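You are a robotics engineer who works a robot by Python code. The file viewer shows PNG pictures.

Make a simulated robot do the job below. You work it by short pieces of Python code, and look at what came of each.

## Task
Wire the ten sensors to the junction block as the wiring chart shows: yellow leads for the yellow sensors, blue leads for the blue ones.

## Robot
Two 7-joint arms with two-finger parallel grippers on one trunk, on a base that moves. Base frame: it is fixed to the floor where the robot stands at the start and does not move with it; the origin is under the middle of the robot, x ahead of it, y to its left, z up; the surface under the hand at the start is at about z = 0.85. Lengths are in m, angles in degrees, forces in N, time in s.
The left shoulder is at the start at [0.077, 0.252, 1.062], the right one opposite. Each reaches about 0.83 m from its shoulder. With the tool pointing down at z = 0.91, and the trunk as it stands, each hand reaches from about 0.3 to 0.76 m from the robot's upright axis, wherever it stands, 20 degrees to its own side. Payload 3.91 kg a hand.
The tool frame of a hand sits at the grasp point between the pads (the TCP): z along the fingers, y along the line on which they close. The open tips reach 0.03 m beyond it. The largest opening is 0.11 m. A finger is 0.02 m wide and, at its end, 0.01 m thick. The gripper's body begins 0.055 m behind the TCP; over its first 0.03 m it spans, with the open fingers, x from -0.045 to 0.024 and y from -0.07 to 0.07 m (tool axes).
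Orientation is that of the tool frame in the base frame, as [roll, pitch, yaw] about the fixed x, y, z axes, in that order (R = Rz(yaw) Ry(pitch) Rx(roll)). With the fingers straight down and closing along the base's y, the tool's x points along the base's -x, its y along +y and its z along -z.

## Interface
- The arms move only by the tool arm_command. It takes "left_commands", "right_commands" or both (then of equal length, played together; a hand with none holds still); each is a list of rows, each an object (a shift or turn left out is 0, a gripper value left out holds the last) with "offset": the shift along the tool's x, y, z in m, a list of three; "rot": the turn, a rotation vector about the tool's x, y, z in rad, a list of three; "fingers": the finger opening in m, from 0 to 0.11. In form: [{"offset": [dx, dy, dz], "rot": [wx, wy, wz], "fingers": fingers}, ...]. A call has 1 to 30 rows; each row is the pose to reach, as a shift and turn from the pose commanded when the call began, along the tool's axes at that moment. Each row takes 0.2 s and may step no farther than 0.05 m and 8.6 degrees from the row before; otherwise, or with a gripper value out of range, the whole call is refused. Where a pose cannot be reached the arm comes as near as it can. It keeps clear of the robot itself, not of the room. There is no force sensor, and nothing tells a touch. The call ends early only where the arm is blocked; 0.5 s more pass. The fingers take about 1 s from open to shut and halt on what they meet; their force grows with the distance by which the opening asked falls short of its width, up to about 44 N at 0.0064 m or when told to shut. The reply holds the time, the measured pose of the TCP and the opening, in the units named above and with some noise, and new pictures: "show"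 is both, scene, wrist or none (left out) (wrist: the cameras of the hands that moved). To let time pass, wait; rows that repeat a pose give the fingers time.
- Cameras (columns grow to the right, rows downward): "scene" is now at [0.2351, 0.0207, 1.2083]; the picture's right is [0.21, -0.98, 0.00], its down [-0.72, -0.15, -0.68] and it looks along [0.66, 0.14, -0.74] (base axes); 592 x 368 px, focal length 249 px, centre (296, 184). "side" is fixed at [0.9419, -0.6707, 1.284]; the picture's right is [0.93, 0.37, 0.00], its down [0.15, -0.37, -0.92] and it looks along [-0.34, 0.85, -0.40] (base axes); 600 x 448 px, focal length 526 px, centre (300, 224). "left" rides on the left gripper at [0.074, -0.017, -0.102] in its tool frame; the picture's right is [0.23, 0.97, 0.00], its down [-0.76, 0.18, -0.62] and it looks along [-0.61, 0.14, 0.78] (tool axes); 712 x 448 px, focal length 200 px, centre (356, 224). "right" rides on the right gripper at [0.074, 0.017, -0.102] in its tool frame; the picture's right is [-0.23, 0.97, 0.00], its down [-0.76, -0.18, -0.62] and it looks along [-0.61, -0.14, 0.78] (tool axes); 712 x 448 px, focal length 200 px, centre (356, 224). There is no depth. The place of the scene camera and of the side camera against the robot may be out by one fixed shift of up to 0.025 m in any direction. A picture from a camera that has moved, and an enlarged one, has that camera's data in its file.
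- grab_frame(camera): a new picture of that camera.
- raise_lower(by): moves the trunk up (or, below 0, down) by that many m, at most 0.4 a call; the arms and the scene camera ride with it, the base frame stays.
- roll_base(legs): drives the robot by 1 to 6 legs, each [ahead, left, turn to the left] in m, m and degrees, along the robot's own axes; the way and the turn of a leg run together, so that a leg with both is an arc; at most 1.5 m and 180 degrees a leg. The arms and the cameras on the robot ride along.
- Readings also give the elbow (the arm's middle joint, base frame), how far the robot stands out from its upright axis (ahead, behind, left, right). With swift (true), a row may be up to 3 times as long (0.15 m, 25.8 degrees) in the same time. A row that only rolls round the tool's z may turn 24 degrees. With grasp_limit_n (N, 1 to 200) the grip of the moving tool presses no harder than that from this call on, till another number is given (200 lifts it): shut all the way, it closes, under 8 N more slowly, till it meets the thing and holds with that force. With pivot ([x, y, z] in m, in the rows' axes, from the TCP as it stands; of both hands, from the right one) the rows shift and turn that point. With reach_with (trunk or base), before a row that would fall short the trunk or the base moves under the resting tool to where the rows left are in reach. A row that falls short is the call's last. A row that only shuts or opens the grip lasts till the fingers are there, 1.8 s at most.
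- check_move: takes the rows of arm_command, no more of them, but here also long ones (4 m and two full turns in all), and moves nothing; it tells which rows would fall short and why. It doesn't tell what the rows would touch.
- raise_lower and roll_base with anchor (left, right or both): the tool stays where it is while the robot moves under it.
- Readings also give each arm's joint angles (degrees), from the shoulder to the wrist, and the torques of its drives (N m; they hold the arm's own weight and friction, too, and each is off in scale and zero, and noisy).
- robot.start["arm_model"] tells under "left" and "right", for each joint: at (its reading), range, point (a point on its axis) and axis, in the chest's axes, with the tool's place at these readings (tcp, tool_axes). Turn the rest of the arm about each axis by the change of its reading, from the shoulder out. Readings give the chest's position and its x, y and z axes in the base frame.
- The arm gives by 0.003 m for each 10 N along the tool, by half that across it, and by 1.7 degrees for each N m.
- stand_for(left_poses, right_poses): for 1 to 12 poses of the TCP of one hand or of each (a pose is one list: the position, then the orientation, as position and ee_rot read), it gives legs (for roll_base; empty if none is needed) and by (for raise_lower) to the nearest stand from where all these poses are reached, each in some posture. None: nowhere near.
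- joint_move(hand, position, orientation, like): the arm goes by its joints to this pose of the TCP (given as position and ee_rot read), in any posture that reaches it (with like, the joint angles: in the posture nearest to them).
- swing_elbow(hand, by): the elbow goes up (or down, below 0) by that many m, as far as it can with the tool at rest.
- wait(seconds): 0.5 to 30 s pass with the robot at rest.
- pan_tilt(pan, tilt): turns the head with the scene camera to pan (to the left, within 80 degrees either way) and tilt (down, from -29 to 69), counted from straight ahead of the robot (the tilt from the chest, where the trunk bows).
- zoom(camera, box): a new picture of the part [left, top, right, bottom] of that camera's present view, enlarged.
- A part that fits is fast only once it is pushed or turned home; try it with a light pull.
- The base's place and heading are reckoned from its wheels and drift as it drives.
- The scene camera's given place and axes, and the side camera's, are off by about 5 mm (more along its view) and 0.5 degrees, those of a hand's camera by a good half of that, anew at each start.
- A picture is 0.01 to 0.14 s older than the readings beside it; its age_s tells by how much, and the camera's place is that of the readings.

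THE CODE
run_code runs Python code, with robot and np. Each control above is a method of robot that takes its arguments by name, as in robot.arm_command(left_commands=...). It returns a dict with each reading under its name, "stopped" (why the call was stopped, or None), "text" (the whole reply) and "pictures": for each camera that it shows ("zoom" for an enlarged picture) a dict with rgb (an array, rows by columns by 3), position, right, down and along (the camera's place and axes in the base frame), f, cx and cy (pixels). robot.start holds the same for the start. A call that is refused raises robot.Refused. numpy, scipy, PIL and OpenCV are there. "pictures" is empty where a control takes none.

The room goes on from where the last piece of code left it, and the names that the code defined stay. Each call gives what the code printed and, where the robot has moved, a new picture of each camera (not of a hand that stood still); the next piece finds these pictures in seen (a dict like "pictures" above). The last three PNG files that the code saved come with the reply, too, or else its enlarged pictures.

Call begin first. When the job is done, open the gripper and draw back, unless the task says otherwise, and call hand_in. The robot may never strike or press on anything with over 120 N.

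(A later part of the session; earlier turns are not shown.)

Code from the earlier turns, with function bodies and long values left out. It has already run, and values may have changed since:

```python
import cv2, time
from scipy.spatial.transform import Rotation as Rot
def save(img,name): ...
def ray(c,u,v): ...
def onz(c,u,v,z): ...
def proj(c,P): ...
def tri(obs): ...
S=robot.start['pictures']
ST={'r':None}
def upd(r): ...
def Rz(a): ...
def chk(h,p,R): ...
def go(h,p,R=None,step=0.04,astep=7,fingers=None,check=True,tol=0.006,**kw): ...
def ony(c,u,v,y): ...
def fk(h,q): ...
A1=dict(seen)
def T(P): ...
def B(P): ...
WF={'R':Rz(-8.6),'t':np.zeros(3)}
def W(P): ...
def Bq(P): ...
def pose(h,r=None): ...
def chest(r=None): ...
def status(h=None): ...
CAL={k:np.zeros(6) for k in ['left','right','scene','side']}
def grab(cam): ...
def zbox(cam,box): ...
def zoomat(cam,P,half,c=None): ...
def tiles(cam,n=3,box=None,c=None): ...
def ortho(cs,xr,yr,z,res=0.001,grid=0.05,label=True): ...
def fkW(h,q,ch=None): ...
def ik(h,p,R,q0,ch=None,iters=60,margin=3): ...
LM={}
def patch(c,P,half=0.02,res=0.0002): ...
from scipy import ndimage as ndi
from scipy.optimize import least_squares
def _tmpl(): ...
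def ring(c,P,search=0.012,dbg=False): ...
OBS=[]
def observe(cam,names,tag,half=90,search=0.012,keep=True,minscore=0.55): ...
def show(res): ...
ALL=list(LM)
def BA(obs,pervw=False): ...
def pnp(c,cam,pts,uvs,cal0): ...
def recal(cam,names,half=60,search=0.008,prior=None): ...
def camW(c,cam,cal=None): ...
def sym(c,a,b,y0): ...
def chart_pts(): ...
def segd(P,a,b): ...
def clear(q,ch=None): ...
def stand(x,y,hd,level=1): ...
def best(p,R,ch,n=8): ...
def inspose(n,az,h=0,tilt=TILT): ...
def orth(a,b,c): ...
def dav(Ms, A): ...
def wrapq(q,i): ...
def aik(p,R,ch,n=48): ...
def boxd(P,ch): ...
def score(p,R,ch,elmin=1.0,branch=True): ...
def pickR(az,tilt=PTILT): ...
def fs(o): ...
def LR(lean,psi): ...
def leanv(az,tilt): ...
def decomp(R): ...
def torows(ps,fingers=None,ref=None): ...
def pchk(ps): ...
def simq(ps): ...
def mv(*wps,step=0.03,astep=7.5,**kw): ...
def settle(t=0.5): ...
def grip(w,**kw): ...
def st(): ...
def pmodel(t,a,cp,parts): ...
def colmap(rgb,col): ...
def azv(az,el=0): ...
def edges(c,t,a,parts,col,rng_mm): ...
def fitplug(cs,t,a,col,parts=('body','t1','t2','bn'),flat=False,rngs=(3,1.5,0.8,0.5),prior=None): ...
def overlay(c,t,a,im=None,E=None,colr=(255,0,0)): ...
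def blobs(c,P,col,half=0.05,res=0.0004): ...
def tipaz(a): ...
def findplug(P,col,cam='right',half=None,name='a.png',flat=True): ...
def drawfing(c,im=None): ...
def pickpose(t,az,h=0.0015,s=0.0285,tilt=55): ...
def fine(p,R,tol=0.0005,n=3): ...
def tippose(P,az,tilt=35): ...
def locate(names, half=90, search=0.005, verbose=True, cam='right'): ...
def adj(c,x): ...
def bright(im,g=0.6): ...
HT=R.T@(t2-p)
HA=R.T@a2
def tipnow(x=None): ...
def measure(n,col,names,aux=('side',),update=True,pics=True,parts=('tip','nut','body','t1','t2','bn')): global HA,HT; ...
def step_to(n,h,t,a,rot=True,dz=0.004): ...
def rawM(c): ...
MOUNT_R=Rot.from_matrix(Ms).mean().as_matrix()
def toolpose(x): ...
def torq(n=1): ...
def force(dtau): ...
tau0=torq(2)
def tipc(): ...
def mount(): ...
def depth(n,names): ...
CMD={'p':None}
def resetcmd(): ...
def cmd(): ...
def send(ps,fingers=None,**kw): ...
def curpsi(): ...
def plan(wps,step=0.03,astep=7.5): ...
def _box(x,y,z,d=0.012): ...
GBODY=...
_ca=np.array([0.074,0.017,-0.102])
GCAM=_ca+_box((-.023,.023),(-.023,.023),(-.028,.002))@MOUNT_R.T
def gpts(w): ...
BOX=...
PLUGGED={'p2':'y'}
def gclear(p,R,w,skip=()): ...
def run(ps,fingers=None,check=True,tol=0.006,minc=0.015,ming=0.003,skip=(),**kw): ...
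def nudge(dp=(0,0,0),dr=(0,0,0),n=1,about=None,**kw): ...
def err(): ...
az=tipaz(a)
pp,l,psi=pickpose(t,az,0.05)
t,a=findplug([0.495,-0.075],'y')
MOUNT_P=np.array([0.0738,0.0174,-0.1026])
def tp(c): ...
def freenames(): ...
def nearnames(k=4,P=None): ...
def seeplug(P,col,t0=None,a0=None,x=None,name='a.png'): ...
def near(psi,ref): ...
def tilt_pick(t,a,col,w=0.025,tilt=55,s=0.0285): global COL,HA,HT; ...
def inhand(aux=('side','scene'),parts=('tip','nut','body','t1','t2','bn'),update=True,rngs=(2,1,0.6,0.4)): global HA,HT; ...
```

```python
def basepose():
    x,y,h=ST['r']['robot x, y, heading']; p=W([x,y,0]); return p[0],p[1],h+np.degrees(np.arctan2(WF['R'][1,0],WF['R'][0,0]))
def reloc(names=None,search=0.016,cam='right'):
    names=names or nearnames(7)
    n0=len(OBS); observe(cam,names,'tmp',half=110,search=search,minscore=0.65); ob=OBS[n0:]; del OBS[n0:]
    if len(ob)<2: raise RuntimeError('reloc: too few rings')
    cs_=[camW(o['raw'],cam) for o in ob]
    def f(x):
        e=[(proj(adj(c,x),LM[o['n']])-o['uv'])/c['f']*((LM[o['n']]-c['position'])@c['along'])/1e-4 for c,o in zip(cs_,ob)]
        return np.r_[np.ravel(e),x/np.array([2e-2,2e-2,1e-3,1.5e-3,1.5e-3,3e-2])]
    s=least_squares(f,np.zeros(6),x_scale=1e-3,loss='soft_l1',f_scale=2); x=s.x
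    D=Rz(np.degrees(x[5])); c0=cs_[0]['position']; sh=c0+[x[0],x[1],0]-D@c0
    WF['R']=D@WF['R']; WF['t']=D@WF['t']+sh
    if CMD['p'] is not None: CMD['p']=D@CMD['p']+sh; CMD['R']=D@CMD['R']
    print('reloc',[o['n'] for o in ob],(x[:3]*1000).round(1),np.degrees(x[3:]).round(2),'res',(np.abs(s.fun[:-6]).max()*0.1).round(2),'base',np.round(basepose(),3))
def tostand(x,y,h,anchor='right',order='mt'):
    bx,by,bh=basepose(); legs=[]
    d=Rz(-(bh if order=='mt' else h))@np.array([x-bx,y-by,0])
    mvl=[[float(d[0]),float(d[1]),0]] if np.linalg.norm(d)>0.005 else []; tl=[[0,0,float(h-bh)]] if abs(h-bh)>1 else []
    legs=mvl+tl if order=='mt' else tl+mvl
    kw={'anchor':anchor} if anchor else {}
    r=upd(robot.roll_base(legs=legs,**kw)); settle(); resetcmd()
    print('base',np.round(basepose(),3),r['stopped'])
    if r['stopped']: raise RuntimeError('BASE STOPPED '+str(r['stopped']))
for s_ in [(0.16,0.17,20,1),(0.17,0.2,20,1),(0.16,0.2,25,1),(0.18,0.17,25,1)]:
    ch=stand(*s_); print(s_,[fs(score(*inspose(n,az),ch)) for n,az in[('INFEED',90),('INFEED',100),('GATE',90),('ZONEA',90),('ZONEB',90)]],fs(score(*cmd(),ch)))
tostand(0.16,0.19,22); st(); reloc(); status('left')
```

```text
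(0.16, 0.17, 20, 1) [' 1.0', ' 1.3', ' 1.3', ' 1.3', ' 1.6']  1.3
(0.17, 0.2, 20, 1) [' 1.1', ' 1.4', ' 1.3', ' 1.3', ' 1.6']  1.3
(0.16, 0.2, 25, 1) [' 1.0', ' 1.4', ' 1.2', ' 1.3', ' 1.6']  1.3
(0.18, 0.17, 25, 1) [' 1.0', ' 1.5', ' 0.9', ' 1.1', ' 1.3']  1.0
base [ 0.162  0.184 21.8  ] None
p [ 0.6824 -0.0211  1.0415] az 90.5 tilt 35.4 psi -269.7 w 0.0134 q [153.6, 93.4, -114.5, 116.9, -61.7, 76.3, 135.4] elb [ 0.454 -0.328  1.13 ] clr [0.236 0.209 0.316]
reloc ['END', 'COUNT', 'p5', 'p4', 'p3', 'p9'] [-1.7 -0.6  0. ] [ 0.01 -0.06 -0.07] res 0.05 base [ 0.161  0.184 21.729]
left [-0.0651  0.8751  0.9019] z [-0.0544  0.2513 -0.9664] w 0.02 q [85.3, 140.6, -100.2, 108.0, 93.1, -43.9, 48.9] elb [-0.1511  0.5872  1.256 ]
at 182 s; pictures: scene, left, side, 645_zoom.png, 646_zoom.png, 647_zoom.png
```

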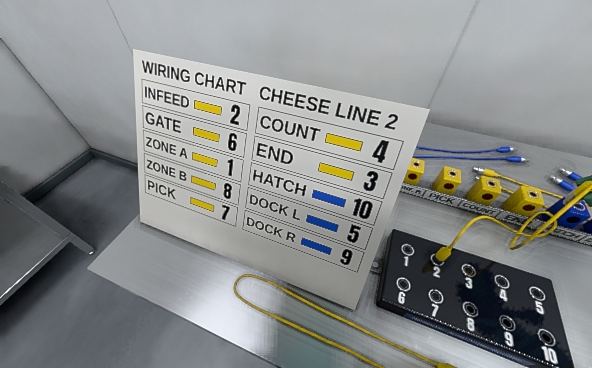

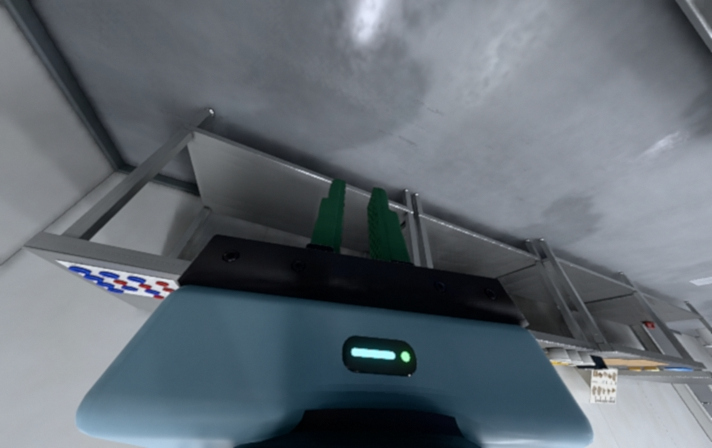

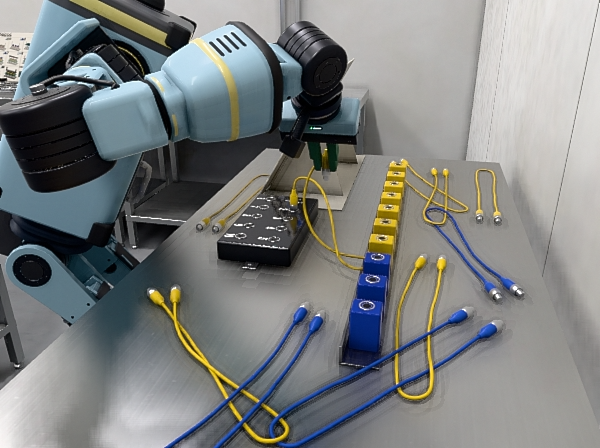

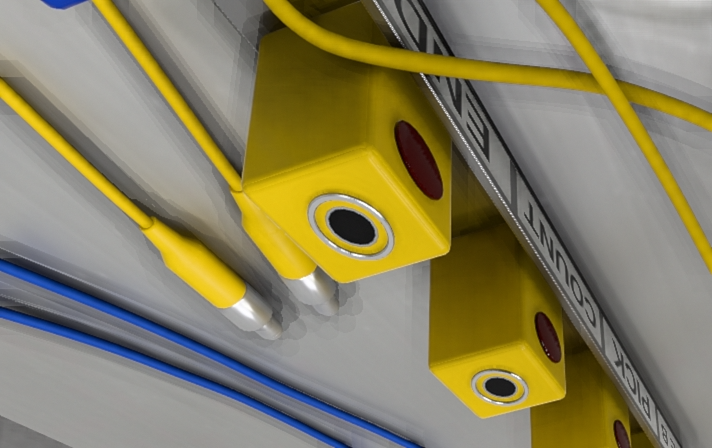

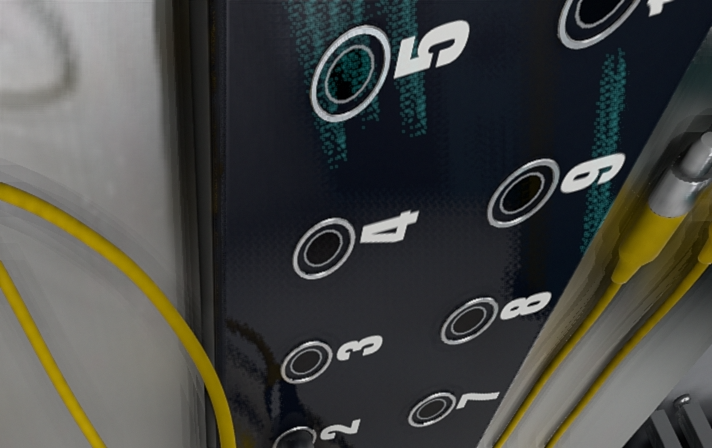

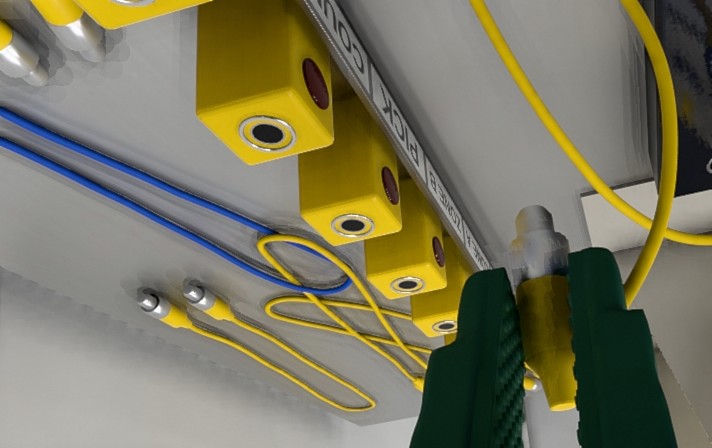

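```python
def over(n,az,psi,h,tilt=35,d=(0,0,0)):
    R=LR(leanv(az,tilt),psi); return (LM[n]+[0,0,h]+np.array(d)-R@HT,leanv(az,tilt),psi)
mv(over('ZONEB',100,-260,0.07,d=(-0.03,0,0))); st()
mv(over('GATE',100,-260,0.05,d=(-0.015,0,0)),minc=0.03); st()
ps=plan([over('INFEED',100,-260,0.03)]); print(pchk(ps),np.array([clear(q) for q in simq(ps)]).min(0))
```

```text
p [0.7489 0.1572 1.0303] az 100.0 tilt 35.0 psi -260.0 w 0.0134 q [139.8, 58.3, -112.2, 99.5, -53.8, 59.9, 132.7] elb [ 0.589 -0.202  1.203] clr [0.088 0.27  0.237]
p [0.7643 0.2935 1.0077] az 100.0 tilt 35.0 psi -260.0 w 0.0134 q [132.5, 36.6, -109.6, 84.9, -53.5, 53.4, 137.7] elb [ 0.636 -0.084  1.202] clr [0.07  0.254 0.221]
every row is in reach [0.0616 0.2378 0.2072]
at 185 s; pictures: scene, right, side
```

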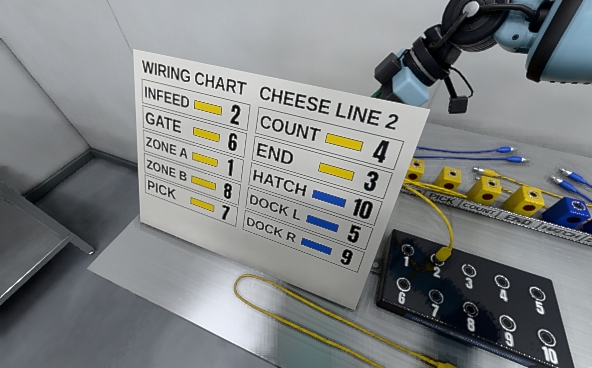

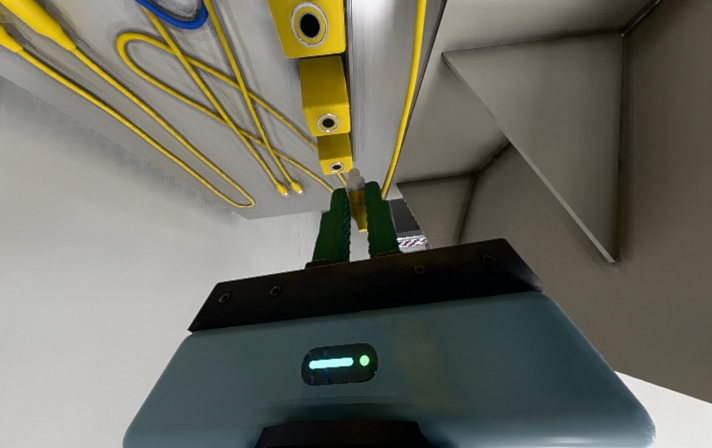

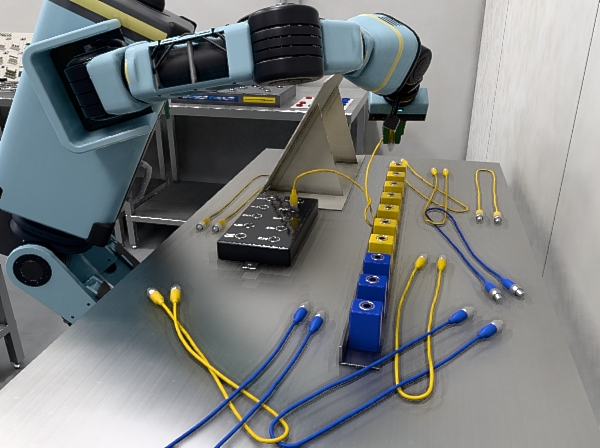

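```python
def tiptrue(names,verbose=False):
    x,got=locate(names,verbose=verbose,search=0.006)
    p,R=toolpose(x); return p+R@HT,R@HA,x,got
def checkfit(n,x,aux=(),update=False,parts=('tip','nut','body','t1','t2','bn')):
    global HT,HA
    p,R=toolpose(x); t=p+R@HT;a=R@HA
    zs=[adj(zoomat('right',t+a*0.01,60),x)]+[zoomat(k,t+a*0.015,50) for k in aux]
    v=t-zs[0]['position'];v/=np.linalg.norm(v)
    pr=lambda tt,aa:np.r_[(tt-t)/1e-3*0.2,(aa-a)/0.02*0.3,(0 if aux else 2)*(tt-t)@v/1e-3]
    t2,a2,info=fitplug(zs,t,a,COL,parts=parts,rngs=(1.2,0.8,0.5),prior=pr)
    print(' fit',info['n'],info['inl'],info['med'],'change mm',((t2-t)*1000).round(2),'tip-socket',((t2-LM[n])*1000).round(2),'lean',np.degrees(a2[:2]).round(1))
    if update: HT=R.T@(t2-p);HA=R.T@a2; t,a=t2,a2
    ims=[]
    for z in zs:
        im=overlay(z,t,a); th=np.linspace(0,2*np.pi,40)
        for u,v in proj(z,LM[n]+np.c_[np.cos(th),np.sin(th),0*th]*0.0058): cv2.circle(im,(int((u-.5)*16),int((v-.5)*16)),12,(0,255,0),-1,cv2.LINE_AA,4)
        ims.append(np.pad(bright(im,0.7),((0,448-im.shape[0]),(0,0),(0,0))))
    save(np.hstack(ims),'m.png'); return t,a
def align(n,aux=(),update=False):
    global NAMES
    settle(); NAMES=[n]+[k for k in nearnames(6,LM[n]) if k!=n][:5]
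    t,a,x,got=tiptrue(NAMES,True); NAMES=got[:4] if len(got)>=2 else NAMES
    if not got: raise RuntimeError('no rings')
    t,a=checkfit(n,x,aux,update)
    for h in (0.009,0.004):
        step_to(n,h,t,a,rot=(h>0.005)); settle(); t,a,x,got=tiptrue(NAMES); print(' at',((t-LM[n])*1000).round(2),np.degrees(a[:2]).round(1),got)
    return checkfit(n,x,aux,False)
def push(n,t,a):
    global tau0
    tau0=torq(2); names=[k for k in NAMES if k!=n] or NAMES
    step_to(n,-0.0035,t,a,rot=False,dz=0.002); F=force(torq()-tau0); t,a,x,got=tiptrue(names); d=(t-LM[n])*1000; hc=-3.5
    print(' enter',d.round(2),'F',F.round(1))
    if d[2]>-1.6: nudge([0,0,0.008],n=2); raise RuntimeError('did not enter')
    while True:
        nudge([0,0,-0.004],n=3); hc-=4; F=force(torq()-tau0); t,a,x,got=tiptrue(names); d=(t-LM[n])*1000
        print(' cmd',hc,d.round(2),'F',F.round(1),len(got))
        if d[2]<-8.8 and d[2]-hc>7: break
        if d[2]-hc>14 or F[2]>32: nudge([0,0,(d[2]-hc)/1000],n=3); raise RuntimeError('does not go home')
    dh=d[2]; nudge([0,0,(d[2]-hc)/1000+0.0022],n=4); F=force(torq()-tau0); t,a,x,got=tiptrue(names); d=(t-LM[n])*1000
    print(' pull',d.round(2),'F',F.round(1))
    nudge([0,0,-0.003]); 
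    if d[2]>dh+0.8: raise RuntimeError('came up in the pull')
    checkfit(n,tiptrue(names)[2],parts=('nut','body','t1','t2','bn'))
def release(n,up=0.04):
    PLUGGED[n]=COL; grip(0.026); p,R=cmd(); l,s=curpsi()
    mv((p-R[:,2]*0.035,l,s),(p-R[:,2]*0.045+[0,0,up],l,s),step=0.015,skip=(n,))
mv(over('INFEED',100,-260,0.018),minc=0.03); st()
t,a=align('INFEED',aux=('side',))
```

```text
p [0.7789 0.3597 0.9757] az 100.0 tilt 35.0 psi -260.0 w 0.0134 q [126.5, 24.7, -108.2, 71.0, -52.8, 52.5, 135.3] elb [ 0.646 -0.009  1.18 ] clr [0.06  0.225 0.205]
locate ['INFEED', 'GATE'] shift mm [1.61 0.62 0.31] deg [ 0.02 -0.01 -0.04] res mm 0.01
 fit 118 72 0.178 change mm [-0.27  0.64 -0.58] tip-socket [-0.31  1.51 14.  ] lean [-0.6  1.5]
 at [ 0.25 -1.04  9.77] [ 0.  -0.1] ['INFEED', 'GATE']
 at [-0.49  0.86  3.75] [ 0.1 -0.1] ['INFEED', 'GATE']
 fit 107 63 0.185 change mm [-0.21  0.63 -0.52] tip-socket [-0.7   1.5   3.24] lean [0.8 0.1]
at 189 s; pictures: scene, right, side, m.png
```

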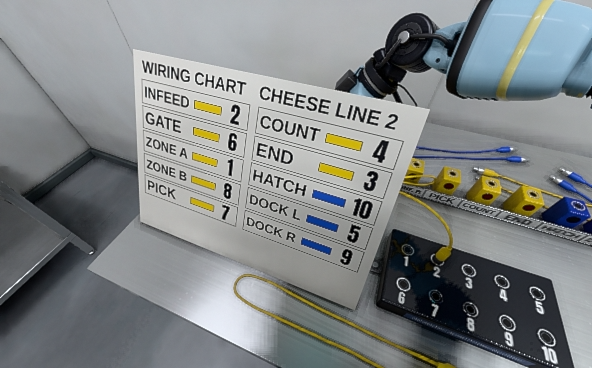

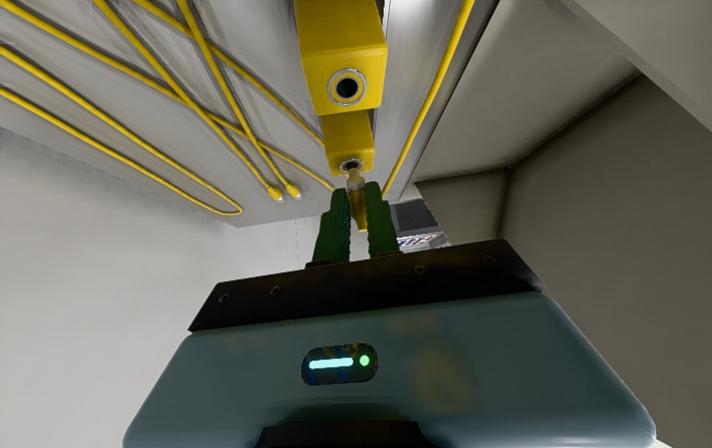

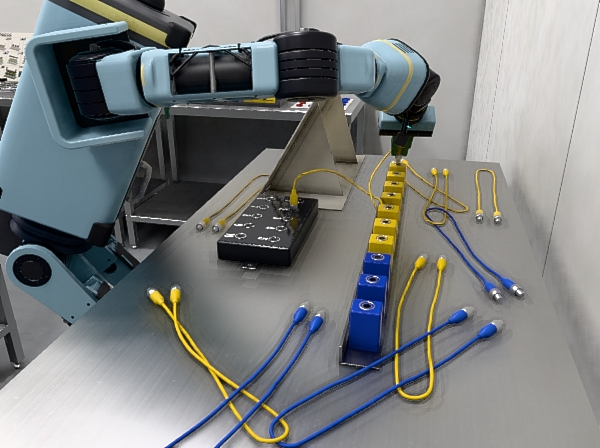

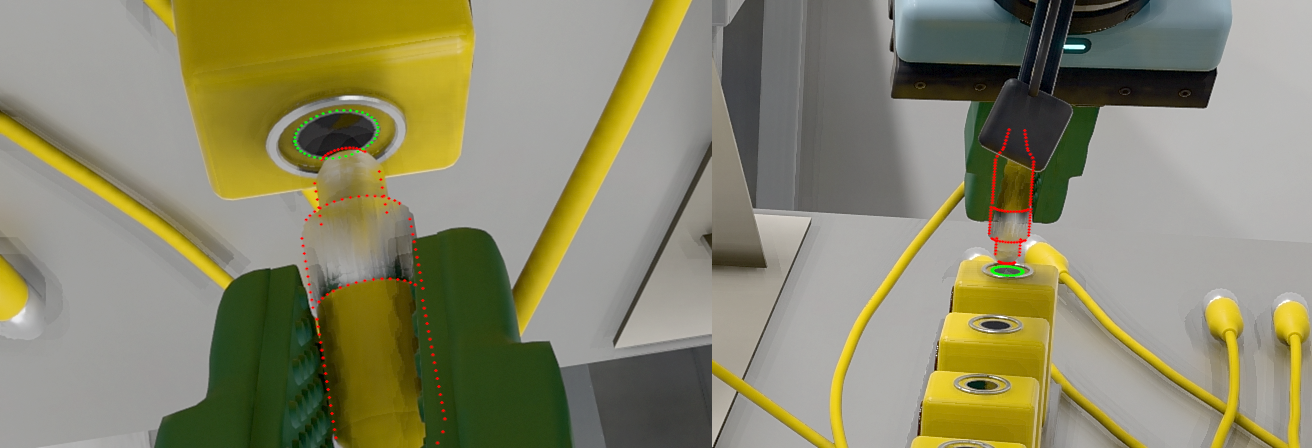

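```python
def step_to(n,h,t,a,rot=True,dz=0.004,gain=0.6):
    d=LM[n]+[0,0,h]-t; d[:2]*=gain; w=np.cross(a,[0,0,1]) if rot else np.zeros(3)
    nudge(d,w,max(1,int(np.ceil(np.linalg.norm(d)/dz))),about=t)
push('INFEED',t,a)
```

```text
enter [ 0.38 -0.56 -1.87] F [2.5 0.4 3. ]
 cmd -7.5 [ 0.51 -0.55 -3.36] F [ 0.6 -1.1  6. ] 1
 cmd -11.5 [ 0.45 -0.3  -4.77] F [-0.3 -3.4  9.7] 1
 cmd -15.5 [ 0.34 -0.45 -8.4 ] F [ 0.8 -3.3 10.6] 1
 cmd -19.5 [ 0.41 -1.21 -8.51] F [-0.6 -4.4 14.8] 1
 cmd -23.5 [ 0.47 -0.2  -9.43] F [ 0.4 -4.9 20.5] 1
 pull [ 0.27  0.18 -9.85] F [ 2.2 -0.2 -4.9]
 fit 45 29 0.171 change mm [0.27 0.04 0.03] tip-socket [ 0.66  0.27 -9.88] lean [-0.3  0.1]
at 200 s; pictures: scene, right, side, m.png
```

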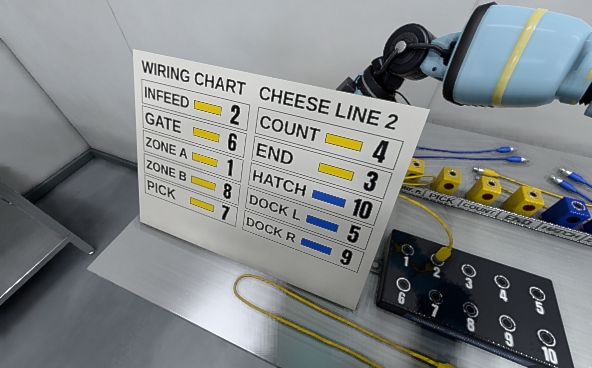

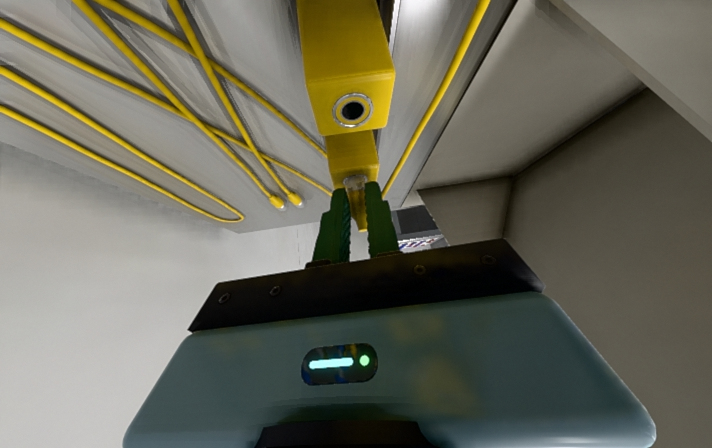

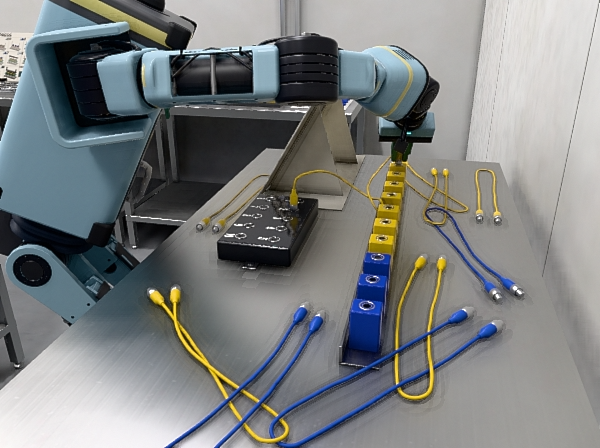

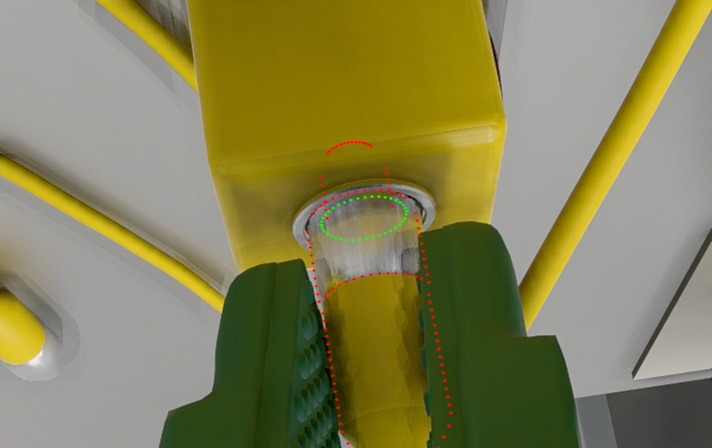

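```python
release('INFEED'); mv(([0.79,0.2,1.06],leanv(95,30),-255),minc=0.03); 
mv(([0.82,0.12,1.08],leanv(70,20),-170),([0.86,0.2,1.05],leanv(70,35),-100),minc=0.03); settle(); st()
def grasppose(t,az,beta,camtip=True,h=0.0015,s=0.029,side=0):
    psi=az-180 if camtip else az
    l=leanv(az,beta)+leanv(az+90,side); R=LR(l,psi); d=azv(az)
    C=np.array([[x,y,0.03] for x in(-.01,.01) for y in(-.02,.02)])@R.T
    zmin=C[:,2].min(); zc=0.85+h-zmin   # tcp height
    # chord of the finger at the plug's axis height
    X,Z=np.meshgrid(np.linspace(-.01,.01,41),np.linspace(0,.03,61)); Q=np.c_[X.ravel(),0*X.ravel(),Z.ravel()]@R.T
    k=np.abs(Q[:,2]+zc-0.8573)<0.0004; m_=Q[k].mean(0)
    p=t-d*s-m_; p[2]=zc; return p,l,psi
for s_ in [(0.16,0.184,22,1),(0.22,0.22,22,1),(0.25,0.25,25,1),(0.25,0.25,15,1),(0.25,0.3,25,2)]:
    ch=stand(*s_); o=[]
    for nm,t_,az,ct,bs in[('Y5',[0.896,0.545,0.8573],90,True,(30,45,55)),('Y6',[0.778,0.61,0.8573],108,True,(30,45)),('Y7',[0.958,0.215,0.8573],-90,False,(0,-20,-35))]:
        o.append(nm)
        for b in bs:
            p,l,psi=grasppose(np.array(t_),az,b,ct); o.append(fs(score(p,LR(l,psi),ch)))
    print(s_,*o)
c=grab('right'); cr=tiles('right',3,[0,0,712,298],c)
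save(ortho(cr,(0.6,1.1),(-0.1,0.7),0.853),'a.png')
```

```text
p [0.8606 0.2002 1.0485] az 70.0 tilt 35.0 psi -100.0 w 0.0262 q [129.4, 47.2, -96.0, 81.4, -73.3, 60.2, -26.1] elb [ 0.626 -0.136  1.18 ] clr [0.149 0.259 0.15 ]
(0.16, 0.184, 22, 1) Y5  --   --   --  Y6  --   --  Y7  --   --   -- 
(0.22, 0.22, 22, 1) Y5  --  -0.1  0.3 Y6  --  -0.7 Y7  0.5  1.2  1.5
(0.25, 0.25, 25, 1) Y5  1.1  1.6  1.7 Y6  0.5  1.0 Y7  1.9  1.9  2.0
(0.25, 0.25, 15, 1) Y5  --   0.4  0.6 Y6 -1.1 -0.2 Y7  0.7  1.4  1.7
(0.25, 0.3, 25, 2) Y5 -0.5 -0.2  0.0 Y6 -0.1 -0.2 Y7  0.7  1.1  1.1
at 210 s; pictures: scene, right, side, a.png
```

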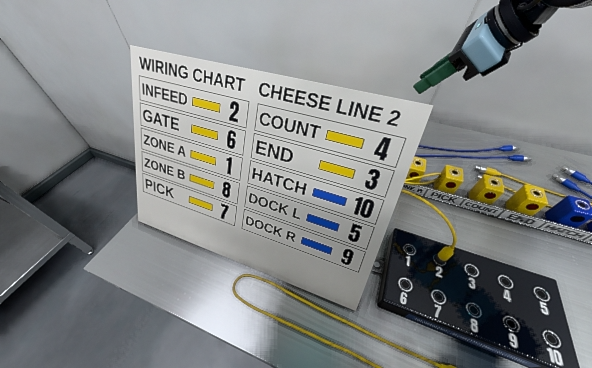

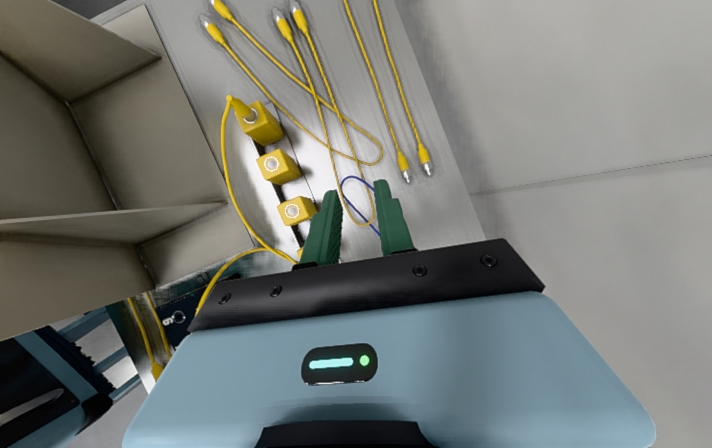

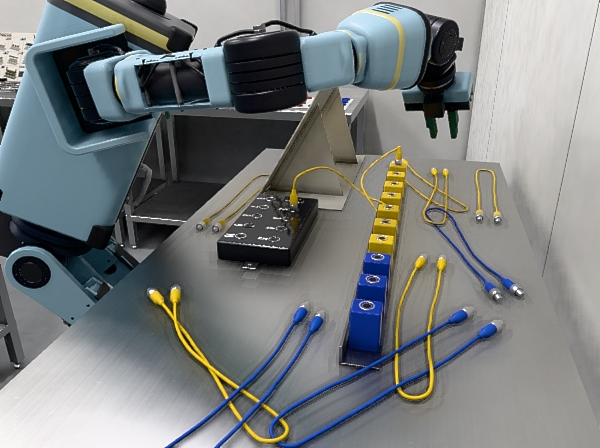

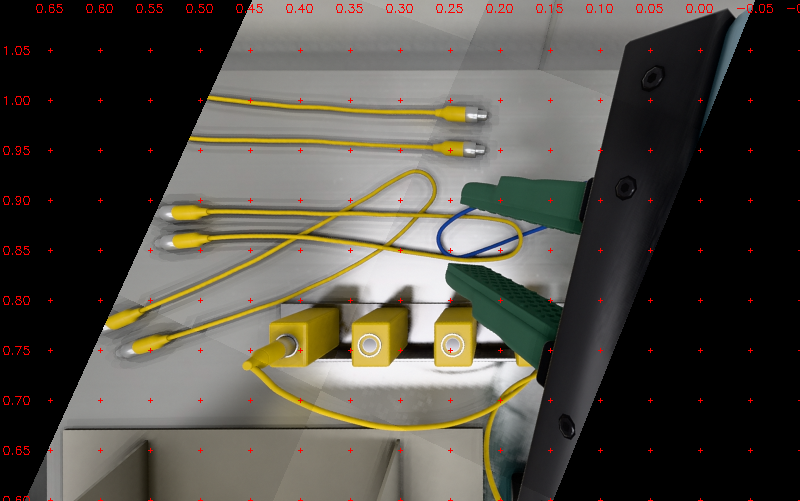

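```python
c0=camW(S['scene'],'scene',np.zeros(6))
def onx(c,u,v,x):
    p,d=ray(c,u,v); return p+d*(x-p[0])/d[0]
for z_ in(0.12,0.18,0.24): print(z_,onz(c0,120,333,z_),onz(c0,430,358,z_),onz(c0,138,278,z_))
c1=camW(A1['scene'],'scene',np.zeros(6))
print('leg',tri([(c0,120,333),(c1,143,352)]))
# wall seam
c2=camW(A1['scene'],'scene',np.zeros(6))
def hline(c,u,v):
    p,d=ray(c,u,v); return p[:2],d[:2]
(pa,da),(pb,db)=hline(c,700,156),hline(c2,247,20)
s=np.linalg.solve(np.c_[da,-db],pb-pa); print('seam',pa+s[0]*da, pa,pb)
z=zbox('right',[0,260,180,400]); save(bright(z['rgb']),'a.png')
save(bright(cv2.resize(S['scene']['rgb'][250:],None,fx=2,fy=2)),'b.png')
```

```text
0.12 [0.4173 0.6718 0.12  ] [ 0.4073 -0.4898  0.12  ] [0.628  0.7066 0.12  ]
0.18 [0.4072 0.6339 0.18  ] [ 0.3978 -0.4636  0.18  ] [0.6063 0.6668 0.18  ]
0.24 [0.3971 0.5961 0.24  ] [ 0.3882 -0.4374  0.24  ] [0.5845 0.6271 0.24  ]
leg (array([0.3844, 0.5133, 0.3926]), [0.0165, 0.0165])
seam [1.0789 0.1514] [0.8622 0.204 ] [ 0.1486 -0.0063]
at 210 s; pictures: a.png, b.png
```

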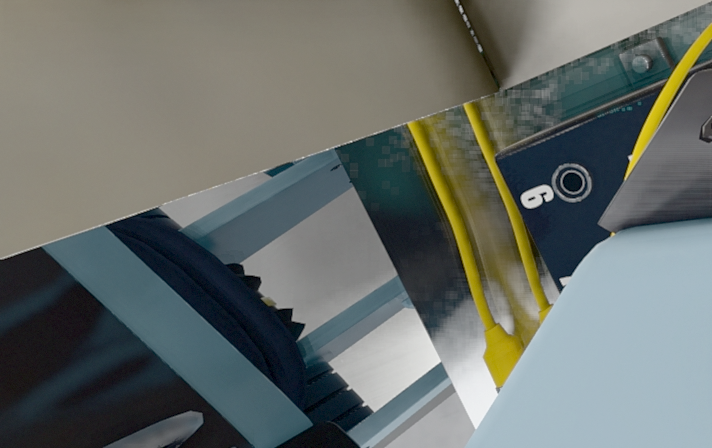

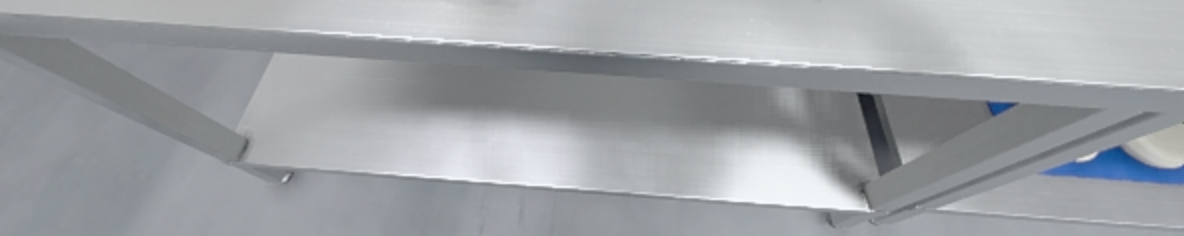

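```python
BOX['wall']=([1.078,-2,0],[1.3,2,2])
for s_ in [(0.225,0.25,28,1),(0.225,0.27,30,1),(0.23,0.25,32,1),(0.23,0.28,25,1)]:
    ch=stand(*s_); o=[]
    for t_ in([0.888,0.548,0.8573],[0.858,0.548,0.8573]):
        p,l,psi=pickpose(np.array(t_),92); o.append(fs(score(p,LR(l,psi),ch))); o.append(gclear(p,LR(l,psi),0.025))
    o.append(fs(score(*inspose('GATE',95),ch)));o.append(fs(score(*inspose('GATE',110),ch)))
    print(s_,*o)
tostand(0.225,0.26,29); st(); reloc()
```

```text
(0.225, 0.25, 28, 1)  1.5 (0.0284, 'sens')  1.6 (0.0038, 'sens')  0.9  1.9
(0.225, 0.27, 30, 1)  1.6 (0.0284, 'sens')  1.6 (0.0038, 'sens')  1.0  1.8
(0.23, 0.25, 32, 1)  1.7 (0.0284, 'sens')  1.6 (0.0038, 'sens')  0.8  1.7
(0.23, 0.28, 25, 1)  1.4 (0.0284, 'sens')  1.6 (0.0038, 'sens')  1.1  1.9
base [ 0.227  0.266 29.229] None
p [0.8591 0.2003 1.0491] az 70.0 tilt 34.8 psi -99.8 w 0.0262 q [131.5, 77.3, -93.2, 108.5, -77.8, 64.6, -20.2] elb [ 0.651 -0.151  1.152] clr [0.149 0.233 0.15 ]
Traceback (most recent call last):
  File "code46", line 8, in <module>
    tostand(0.225,0.26,29); st(); reloc()
                                  ~~~~~^^
  File "code40", line 6, in reloc
    if len(ob)<2: raise RuntimeError('reloc: too few rings')
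                  ^^^^^^^^^^^^^^^^^^^^^^^^^^^^^^^^^^^^^^^^^^
RuntimeError: reloc: too few rings
at 215 s; pictures: scene, left, side, 753_zoom.png, 754_zoom.png, 755_zoom.png
```

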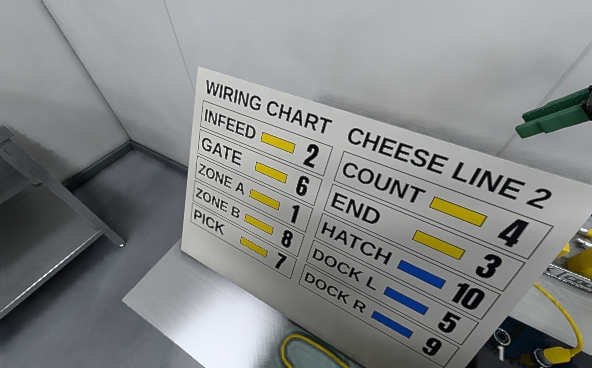

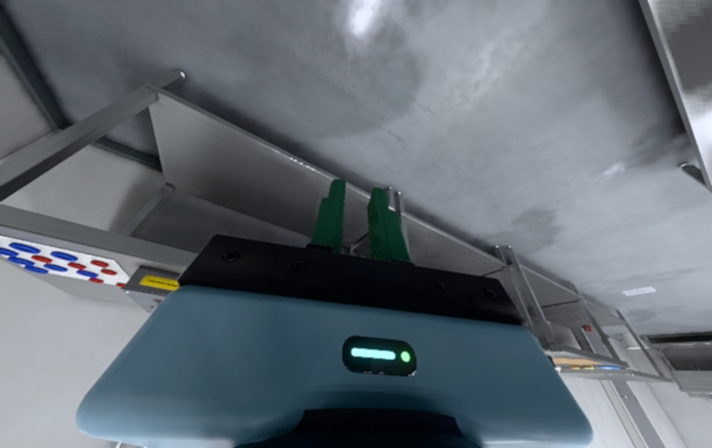

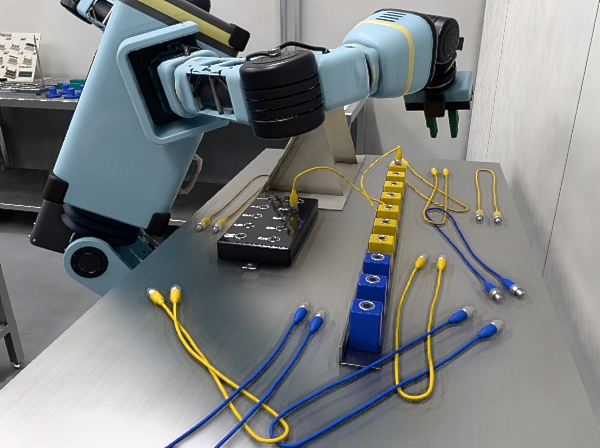

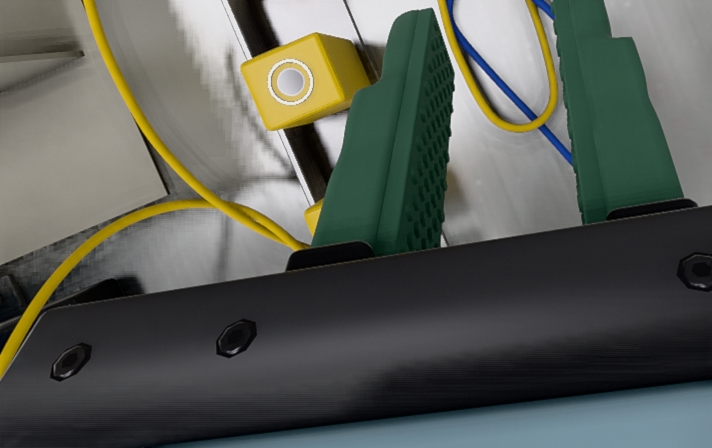

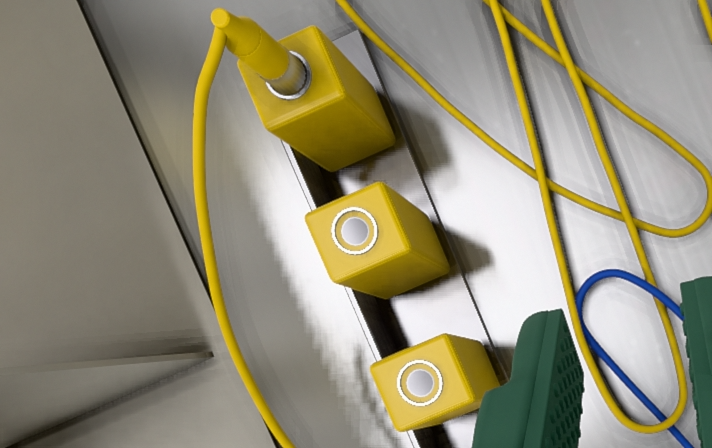

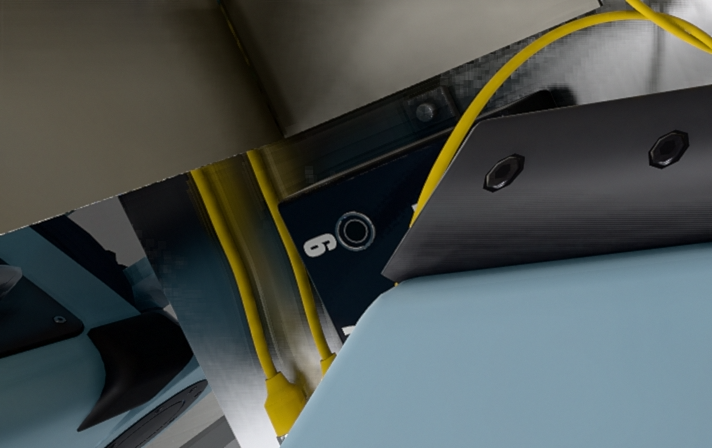

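```python
mv(([0.89,0.30,1.02],leanv(90,30),-90),minc=0.03); settle(); st()
try: reloc()
except RuntimeError as e: print(e)
mv(([0.89,0.45,0.97],leanv(90,50),-90),minc=0.03); settle(); st()
t,a=findplug([0.889,0.515],'y')
```

```text
p [0.8894 0.3014 1.0194] az 90.0 tilt 30.0 psi -90.0 w 0.0262 q [125.5, 56.0, -92.5, 87.7, -70.6, 68.3, -31.3] elb [ 0.715 -0.046  1.16 ] clr [0.14  0.238 0.11 ]
reloc ['GATE', 'p6'] [ 1.5  1.2 -0.2] [ 0.01 -0.01 -0.14] res 0.0 base [ 0.229  0.269 29.093]
p [0.8901 0.4511 0.9687] az 90.0 tilt 50.0 psi -90.0 w 0.0262 q [112.3, 41.3, -88.1, 78.2, -66.4, 43.6, -36.1] elb [0.739 0.039 1.107] clr [0.091 0.176 0.11 ]
plug tip [0.8894 0.5396 0.8573] body [0.8905 0.5086 0.8573] az 92.0 {'n': 58, 'inl': 48, 'med': 0.089}
at 219 s; pictures: scene, right, side, a.png
```

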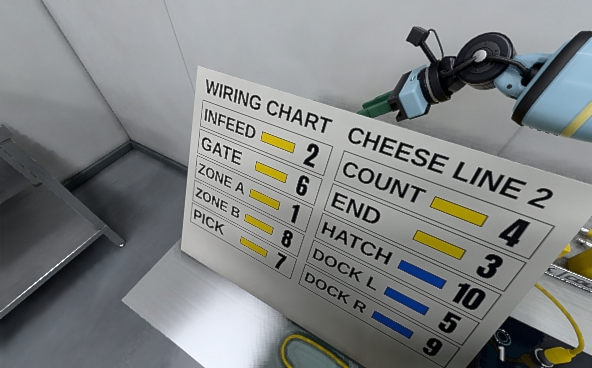

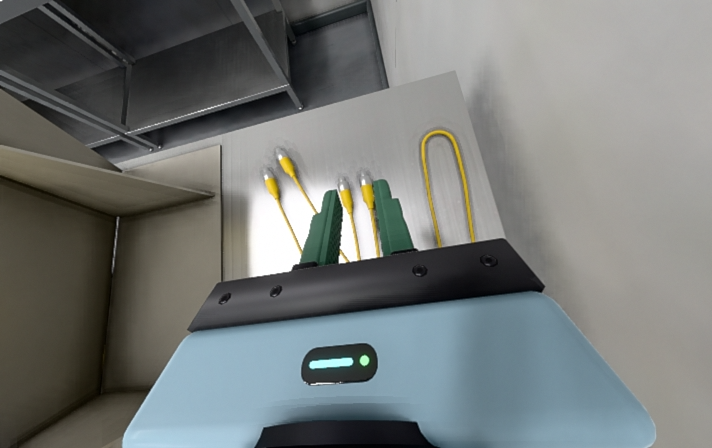

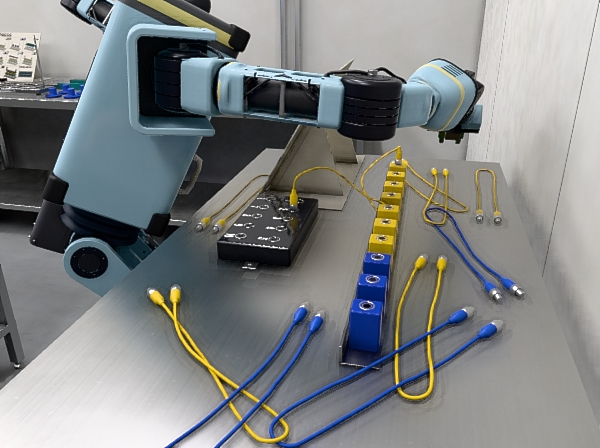

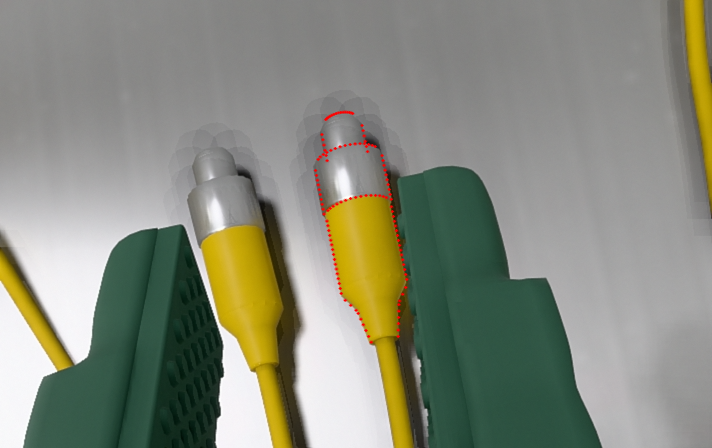

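```python
mv(([0.89,0.30,1.02],leanv(90,30),-90),([0.88,0.19,0.97],leanv(90,10),-90),minc=0.03,fingers=0.014); settle(); st()
c=grab('right'); z=zoomat('right',[0.885,0.24,0.852],110,c)
save(ortho([c,z],(0.81,0.96),(0.13,0.34),0.853,0.00025,0.02),'a.png')
```

```text
p [0.8795 0.1912 0.9702] az 90.0 tilt 10.0 psi -90.0 w 0.0143 q [126.8, 64.2, -99.2, 94.0, -80.5, 80.8, -31.6] elb [ 0.697 -0.089  1.16 ] clr [0.156 0.239 0.12 ]
at 222 s; pictures: scene, right, side, a.png
```

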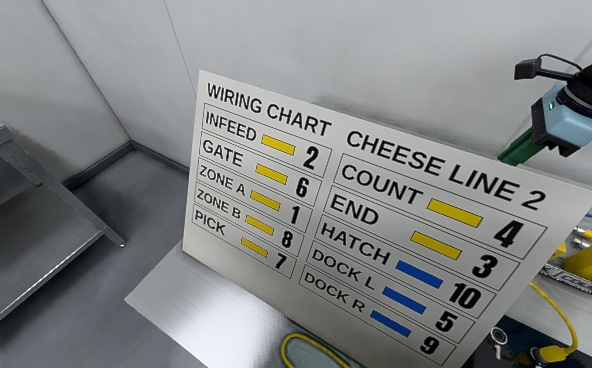

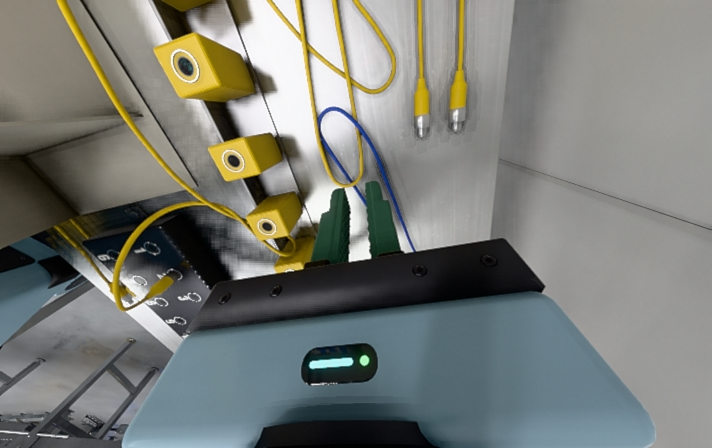

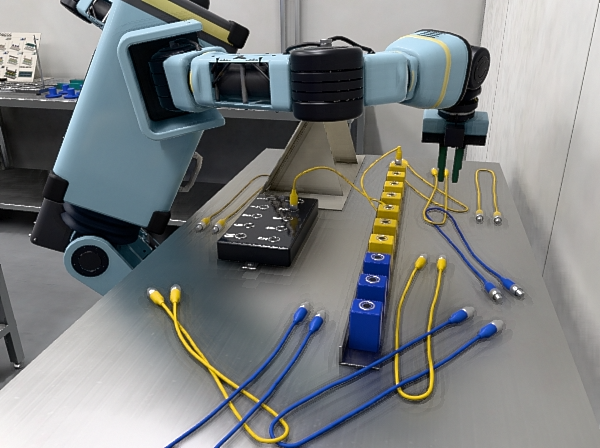

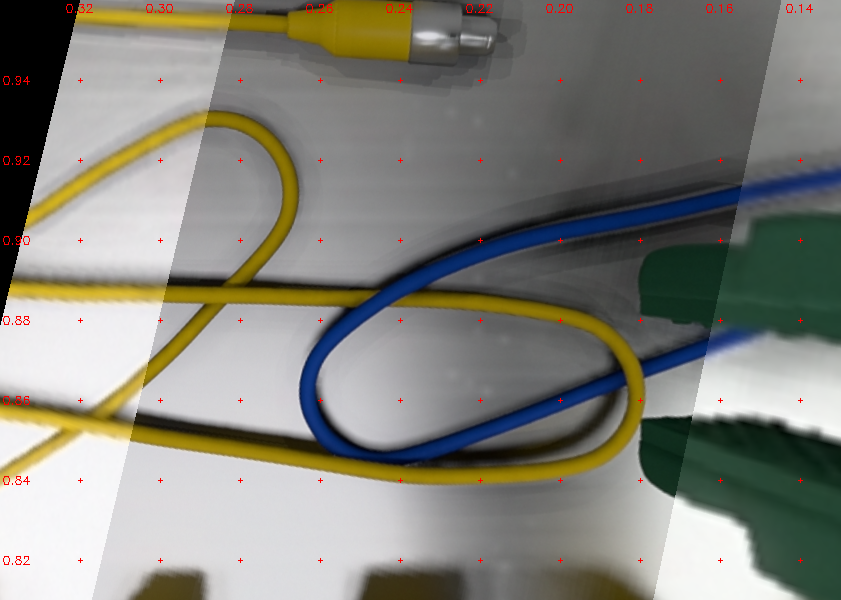

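```python
def height(c1,P,c2,col,zr=(0.85,0.9)):
    zs=np.arange(zr[0],zr[1],0.0005); d=np.array(P)-c1['position']; Q=c1['position']+np.outer((zs-c1['position'][2])/d[2],d)
    uv=proj(c2,Q)-.5; v=ndi.map_coordinates(colmap(c2['rgb'],col),[uv[:,1],uv[:,0]],order=1)>0.35
    lab,n=ndi.label(v); return [Q[lab==i].mean(0).round(4) for i in range(1,n+1)]
z2=zoomat('side',[0.87,0.21,0.86],50)
for P in ([0.862,0.1812,0.853],[0.846,0.187,0.853],[0.878,0.19,0.853],[0.841,0.22,0.853],[0.883,0.21,0.853]): print(P,height(z,P,z2,'y'))
```

```text
[0.862, 0.1812, 0.853] [array([0.8624, 0.1821, 0.856 ]), array([0.8676, 0.1925, 0.891 ])]
[0.846, 0.187, 0.853] [array([0.8472, 0.1886, 0.8587]), array([0.8541, 0.1973, 0.8907]), array([0.8549, 0.1983, 0.8942])]
[0.878, 0.19, 0.853] [array([0.878 , 0.1901, 0.8532]), array([0.8809, 0.1997, 0.89  ])]
[0.841, 0.22, 0.853] [array([0.8453, 0.2224, 0.8712])]
[0.883, 0.21, 0.853] [array([0.8833, 0.2109, 0.8582]), array([0.8844, 0.2142, 0.877 ]), array([0.8856, 0.2181, 0.8992])]
at 222 s; pictures: 777_zoom.png
```

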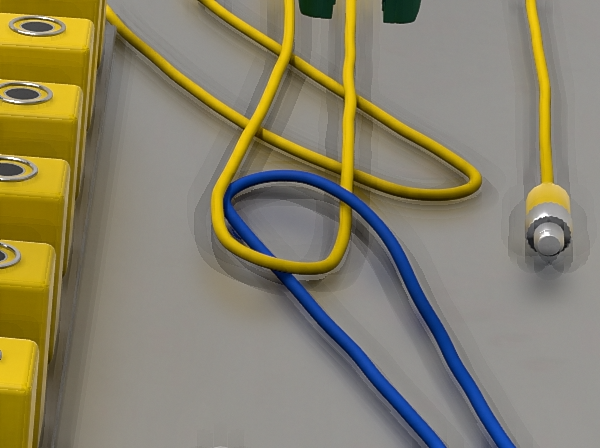

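```python
def cable_grasp(P,psi,ztip,w=0.014,lean=(0,0)):
    R=LR(lean,psi); T_=np.array([P[0],P[1],ztip])-R[:,2]*0.03
    mv((T_+[0,0,0.04],lean,psi),fingers=w); settle(); b=[pose('right')[0]-cmd()[0],toolpose(np.zeros(6))[0]-cmd()[0]]
    mv((T_+[0,0,0.012],lean,psi),step=0.01); settle(); b+=[pose('right')[0]-cmd()[0],toolpose(np.zeros(6))[0]-cmd()[0]]
    mv((T_-np.mean(b,0),lean,psi),step=0.004); settle()
    im=zoomat('right',np.array([P[0],P[1],ztip]),60)['rgb']
    wd=grip(0); settle(); print('width',wd,'bias',np.mean(b,0)*1000)
    nudge([0,0,0.02],n=3); settle()
    save(bright(np.hstack([im[:,130:580],zoomat('right',np.array([P[0],P[1],ztip+0.02]),60)['rgb'][:,130:580]]),0.7),'a.png')
cable_grasp([0.848,0.189],-45,0.8548); st()
z2=zoomat('side',[0.86,0.2,0.88],70); save(z2['rgb'],'b.png')
```

```text
width 0.0031 bias [-0.0697  1.3036 -0.3876]
p [0.8483 0.1889 0.9069] az 0.0 tilt 0.0 psi -45.0 w 0.0031 q [123.1, 62.5, -103.6, 100.6, -88.8, 81.2, -68.1] elb [ 0.7   -0.082  1.143] clr [0.136 0.19  0.141]
at 230 s; pictures: scene, right, side, a.png, b.png
```

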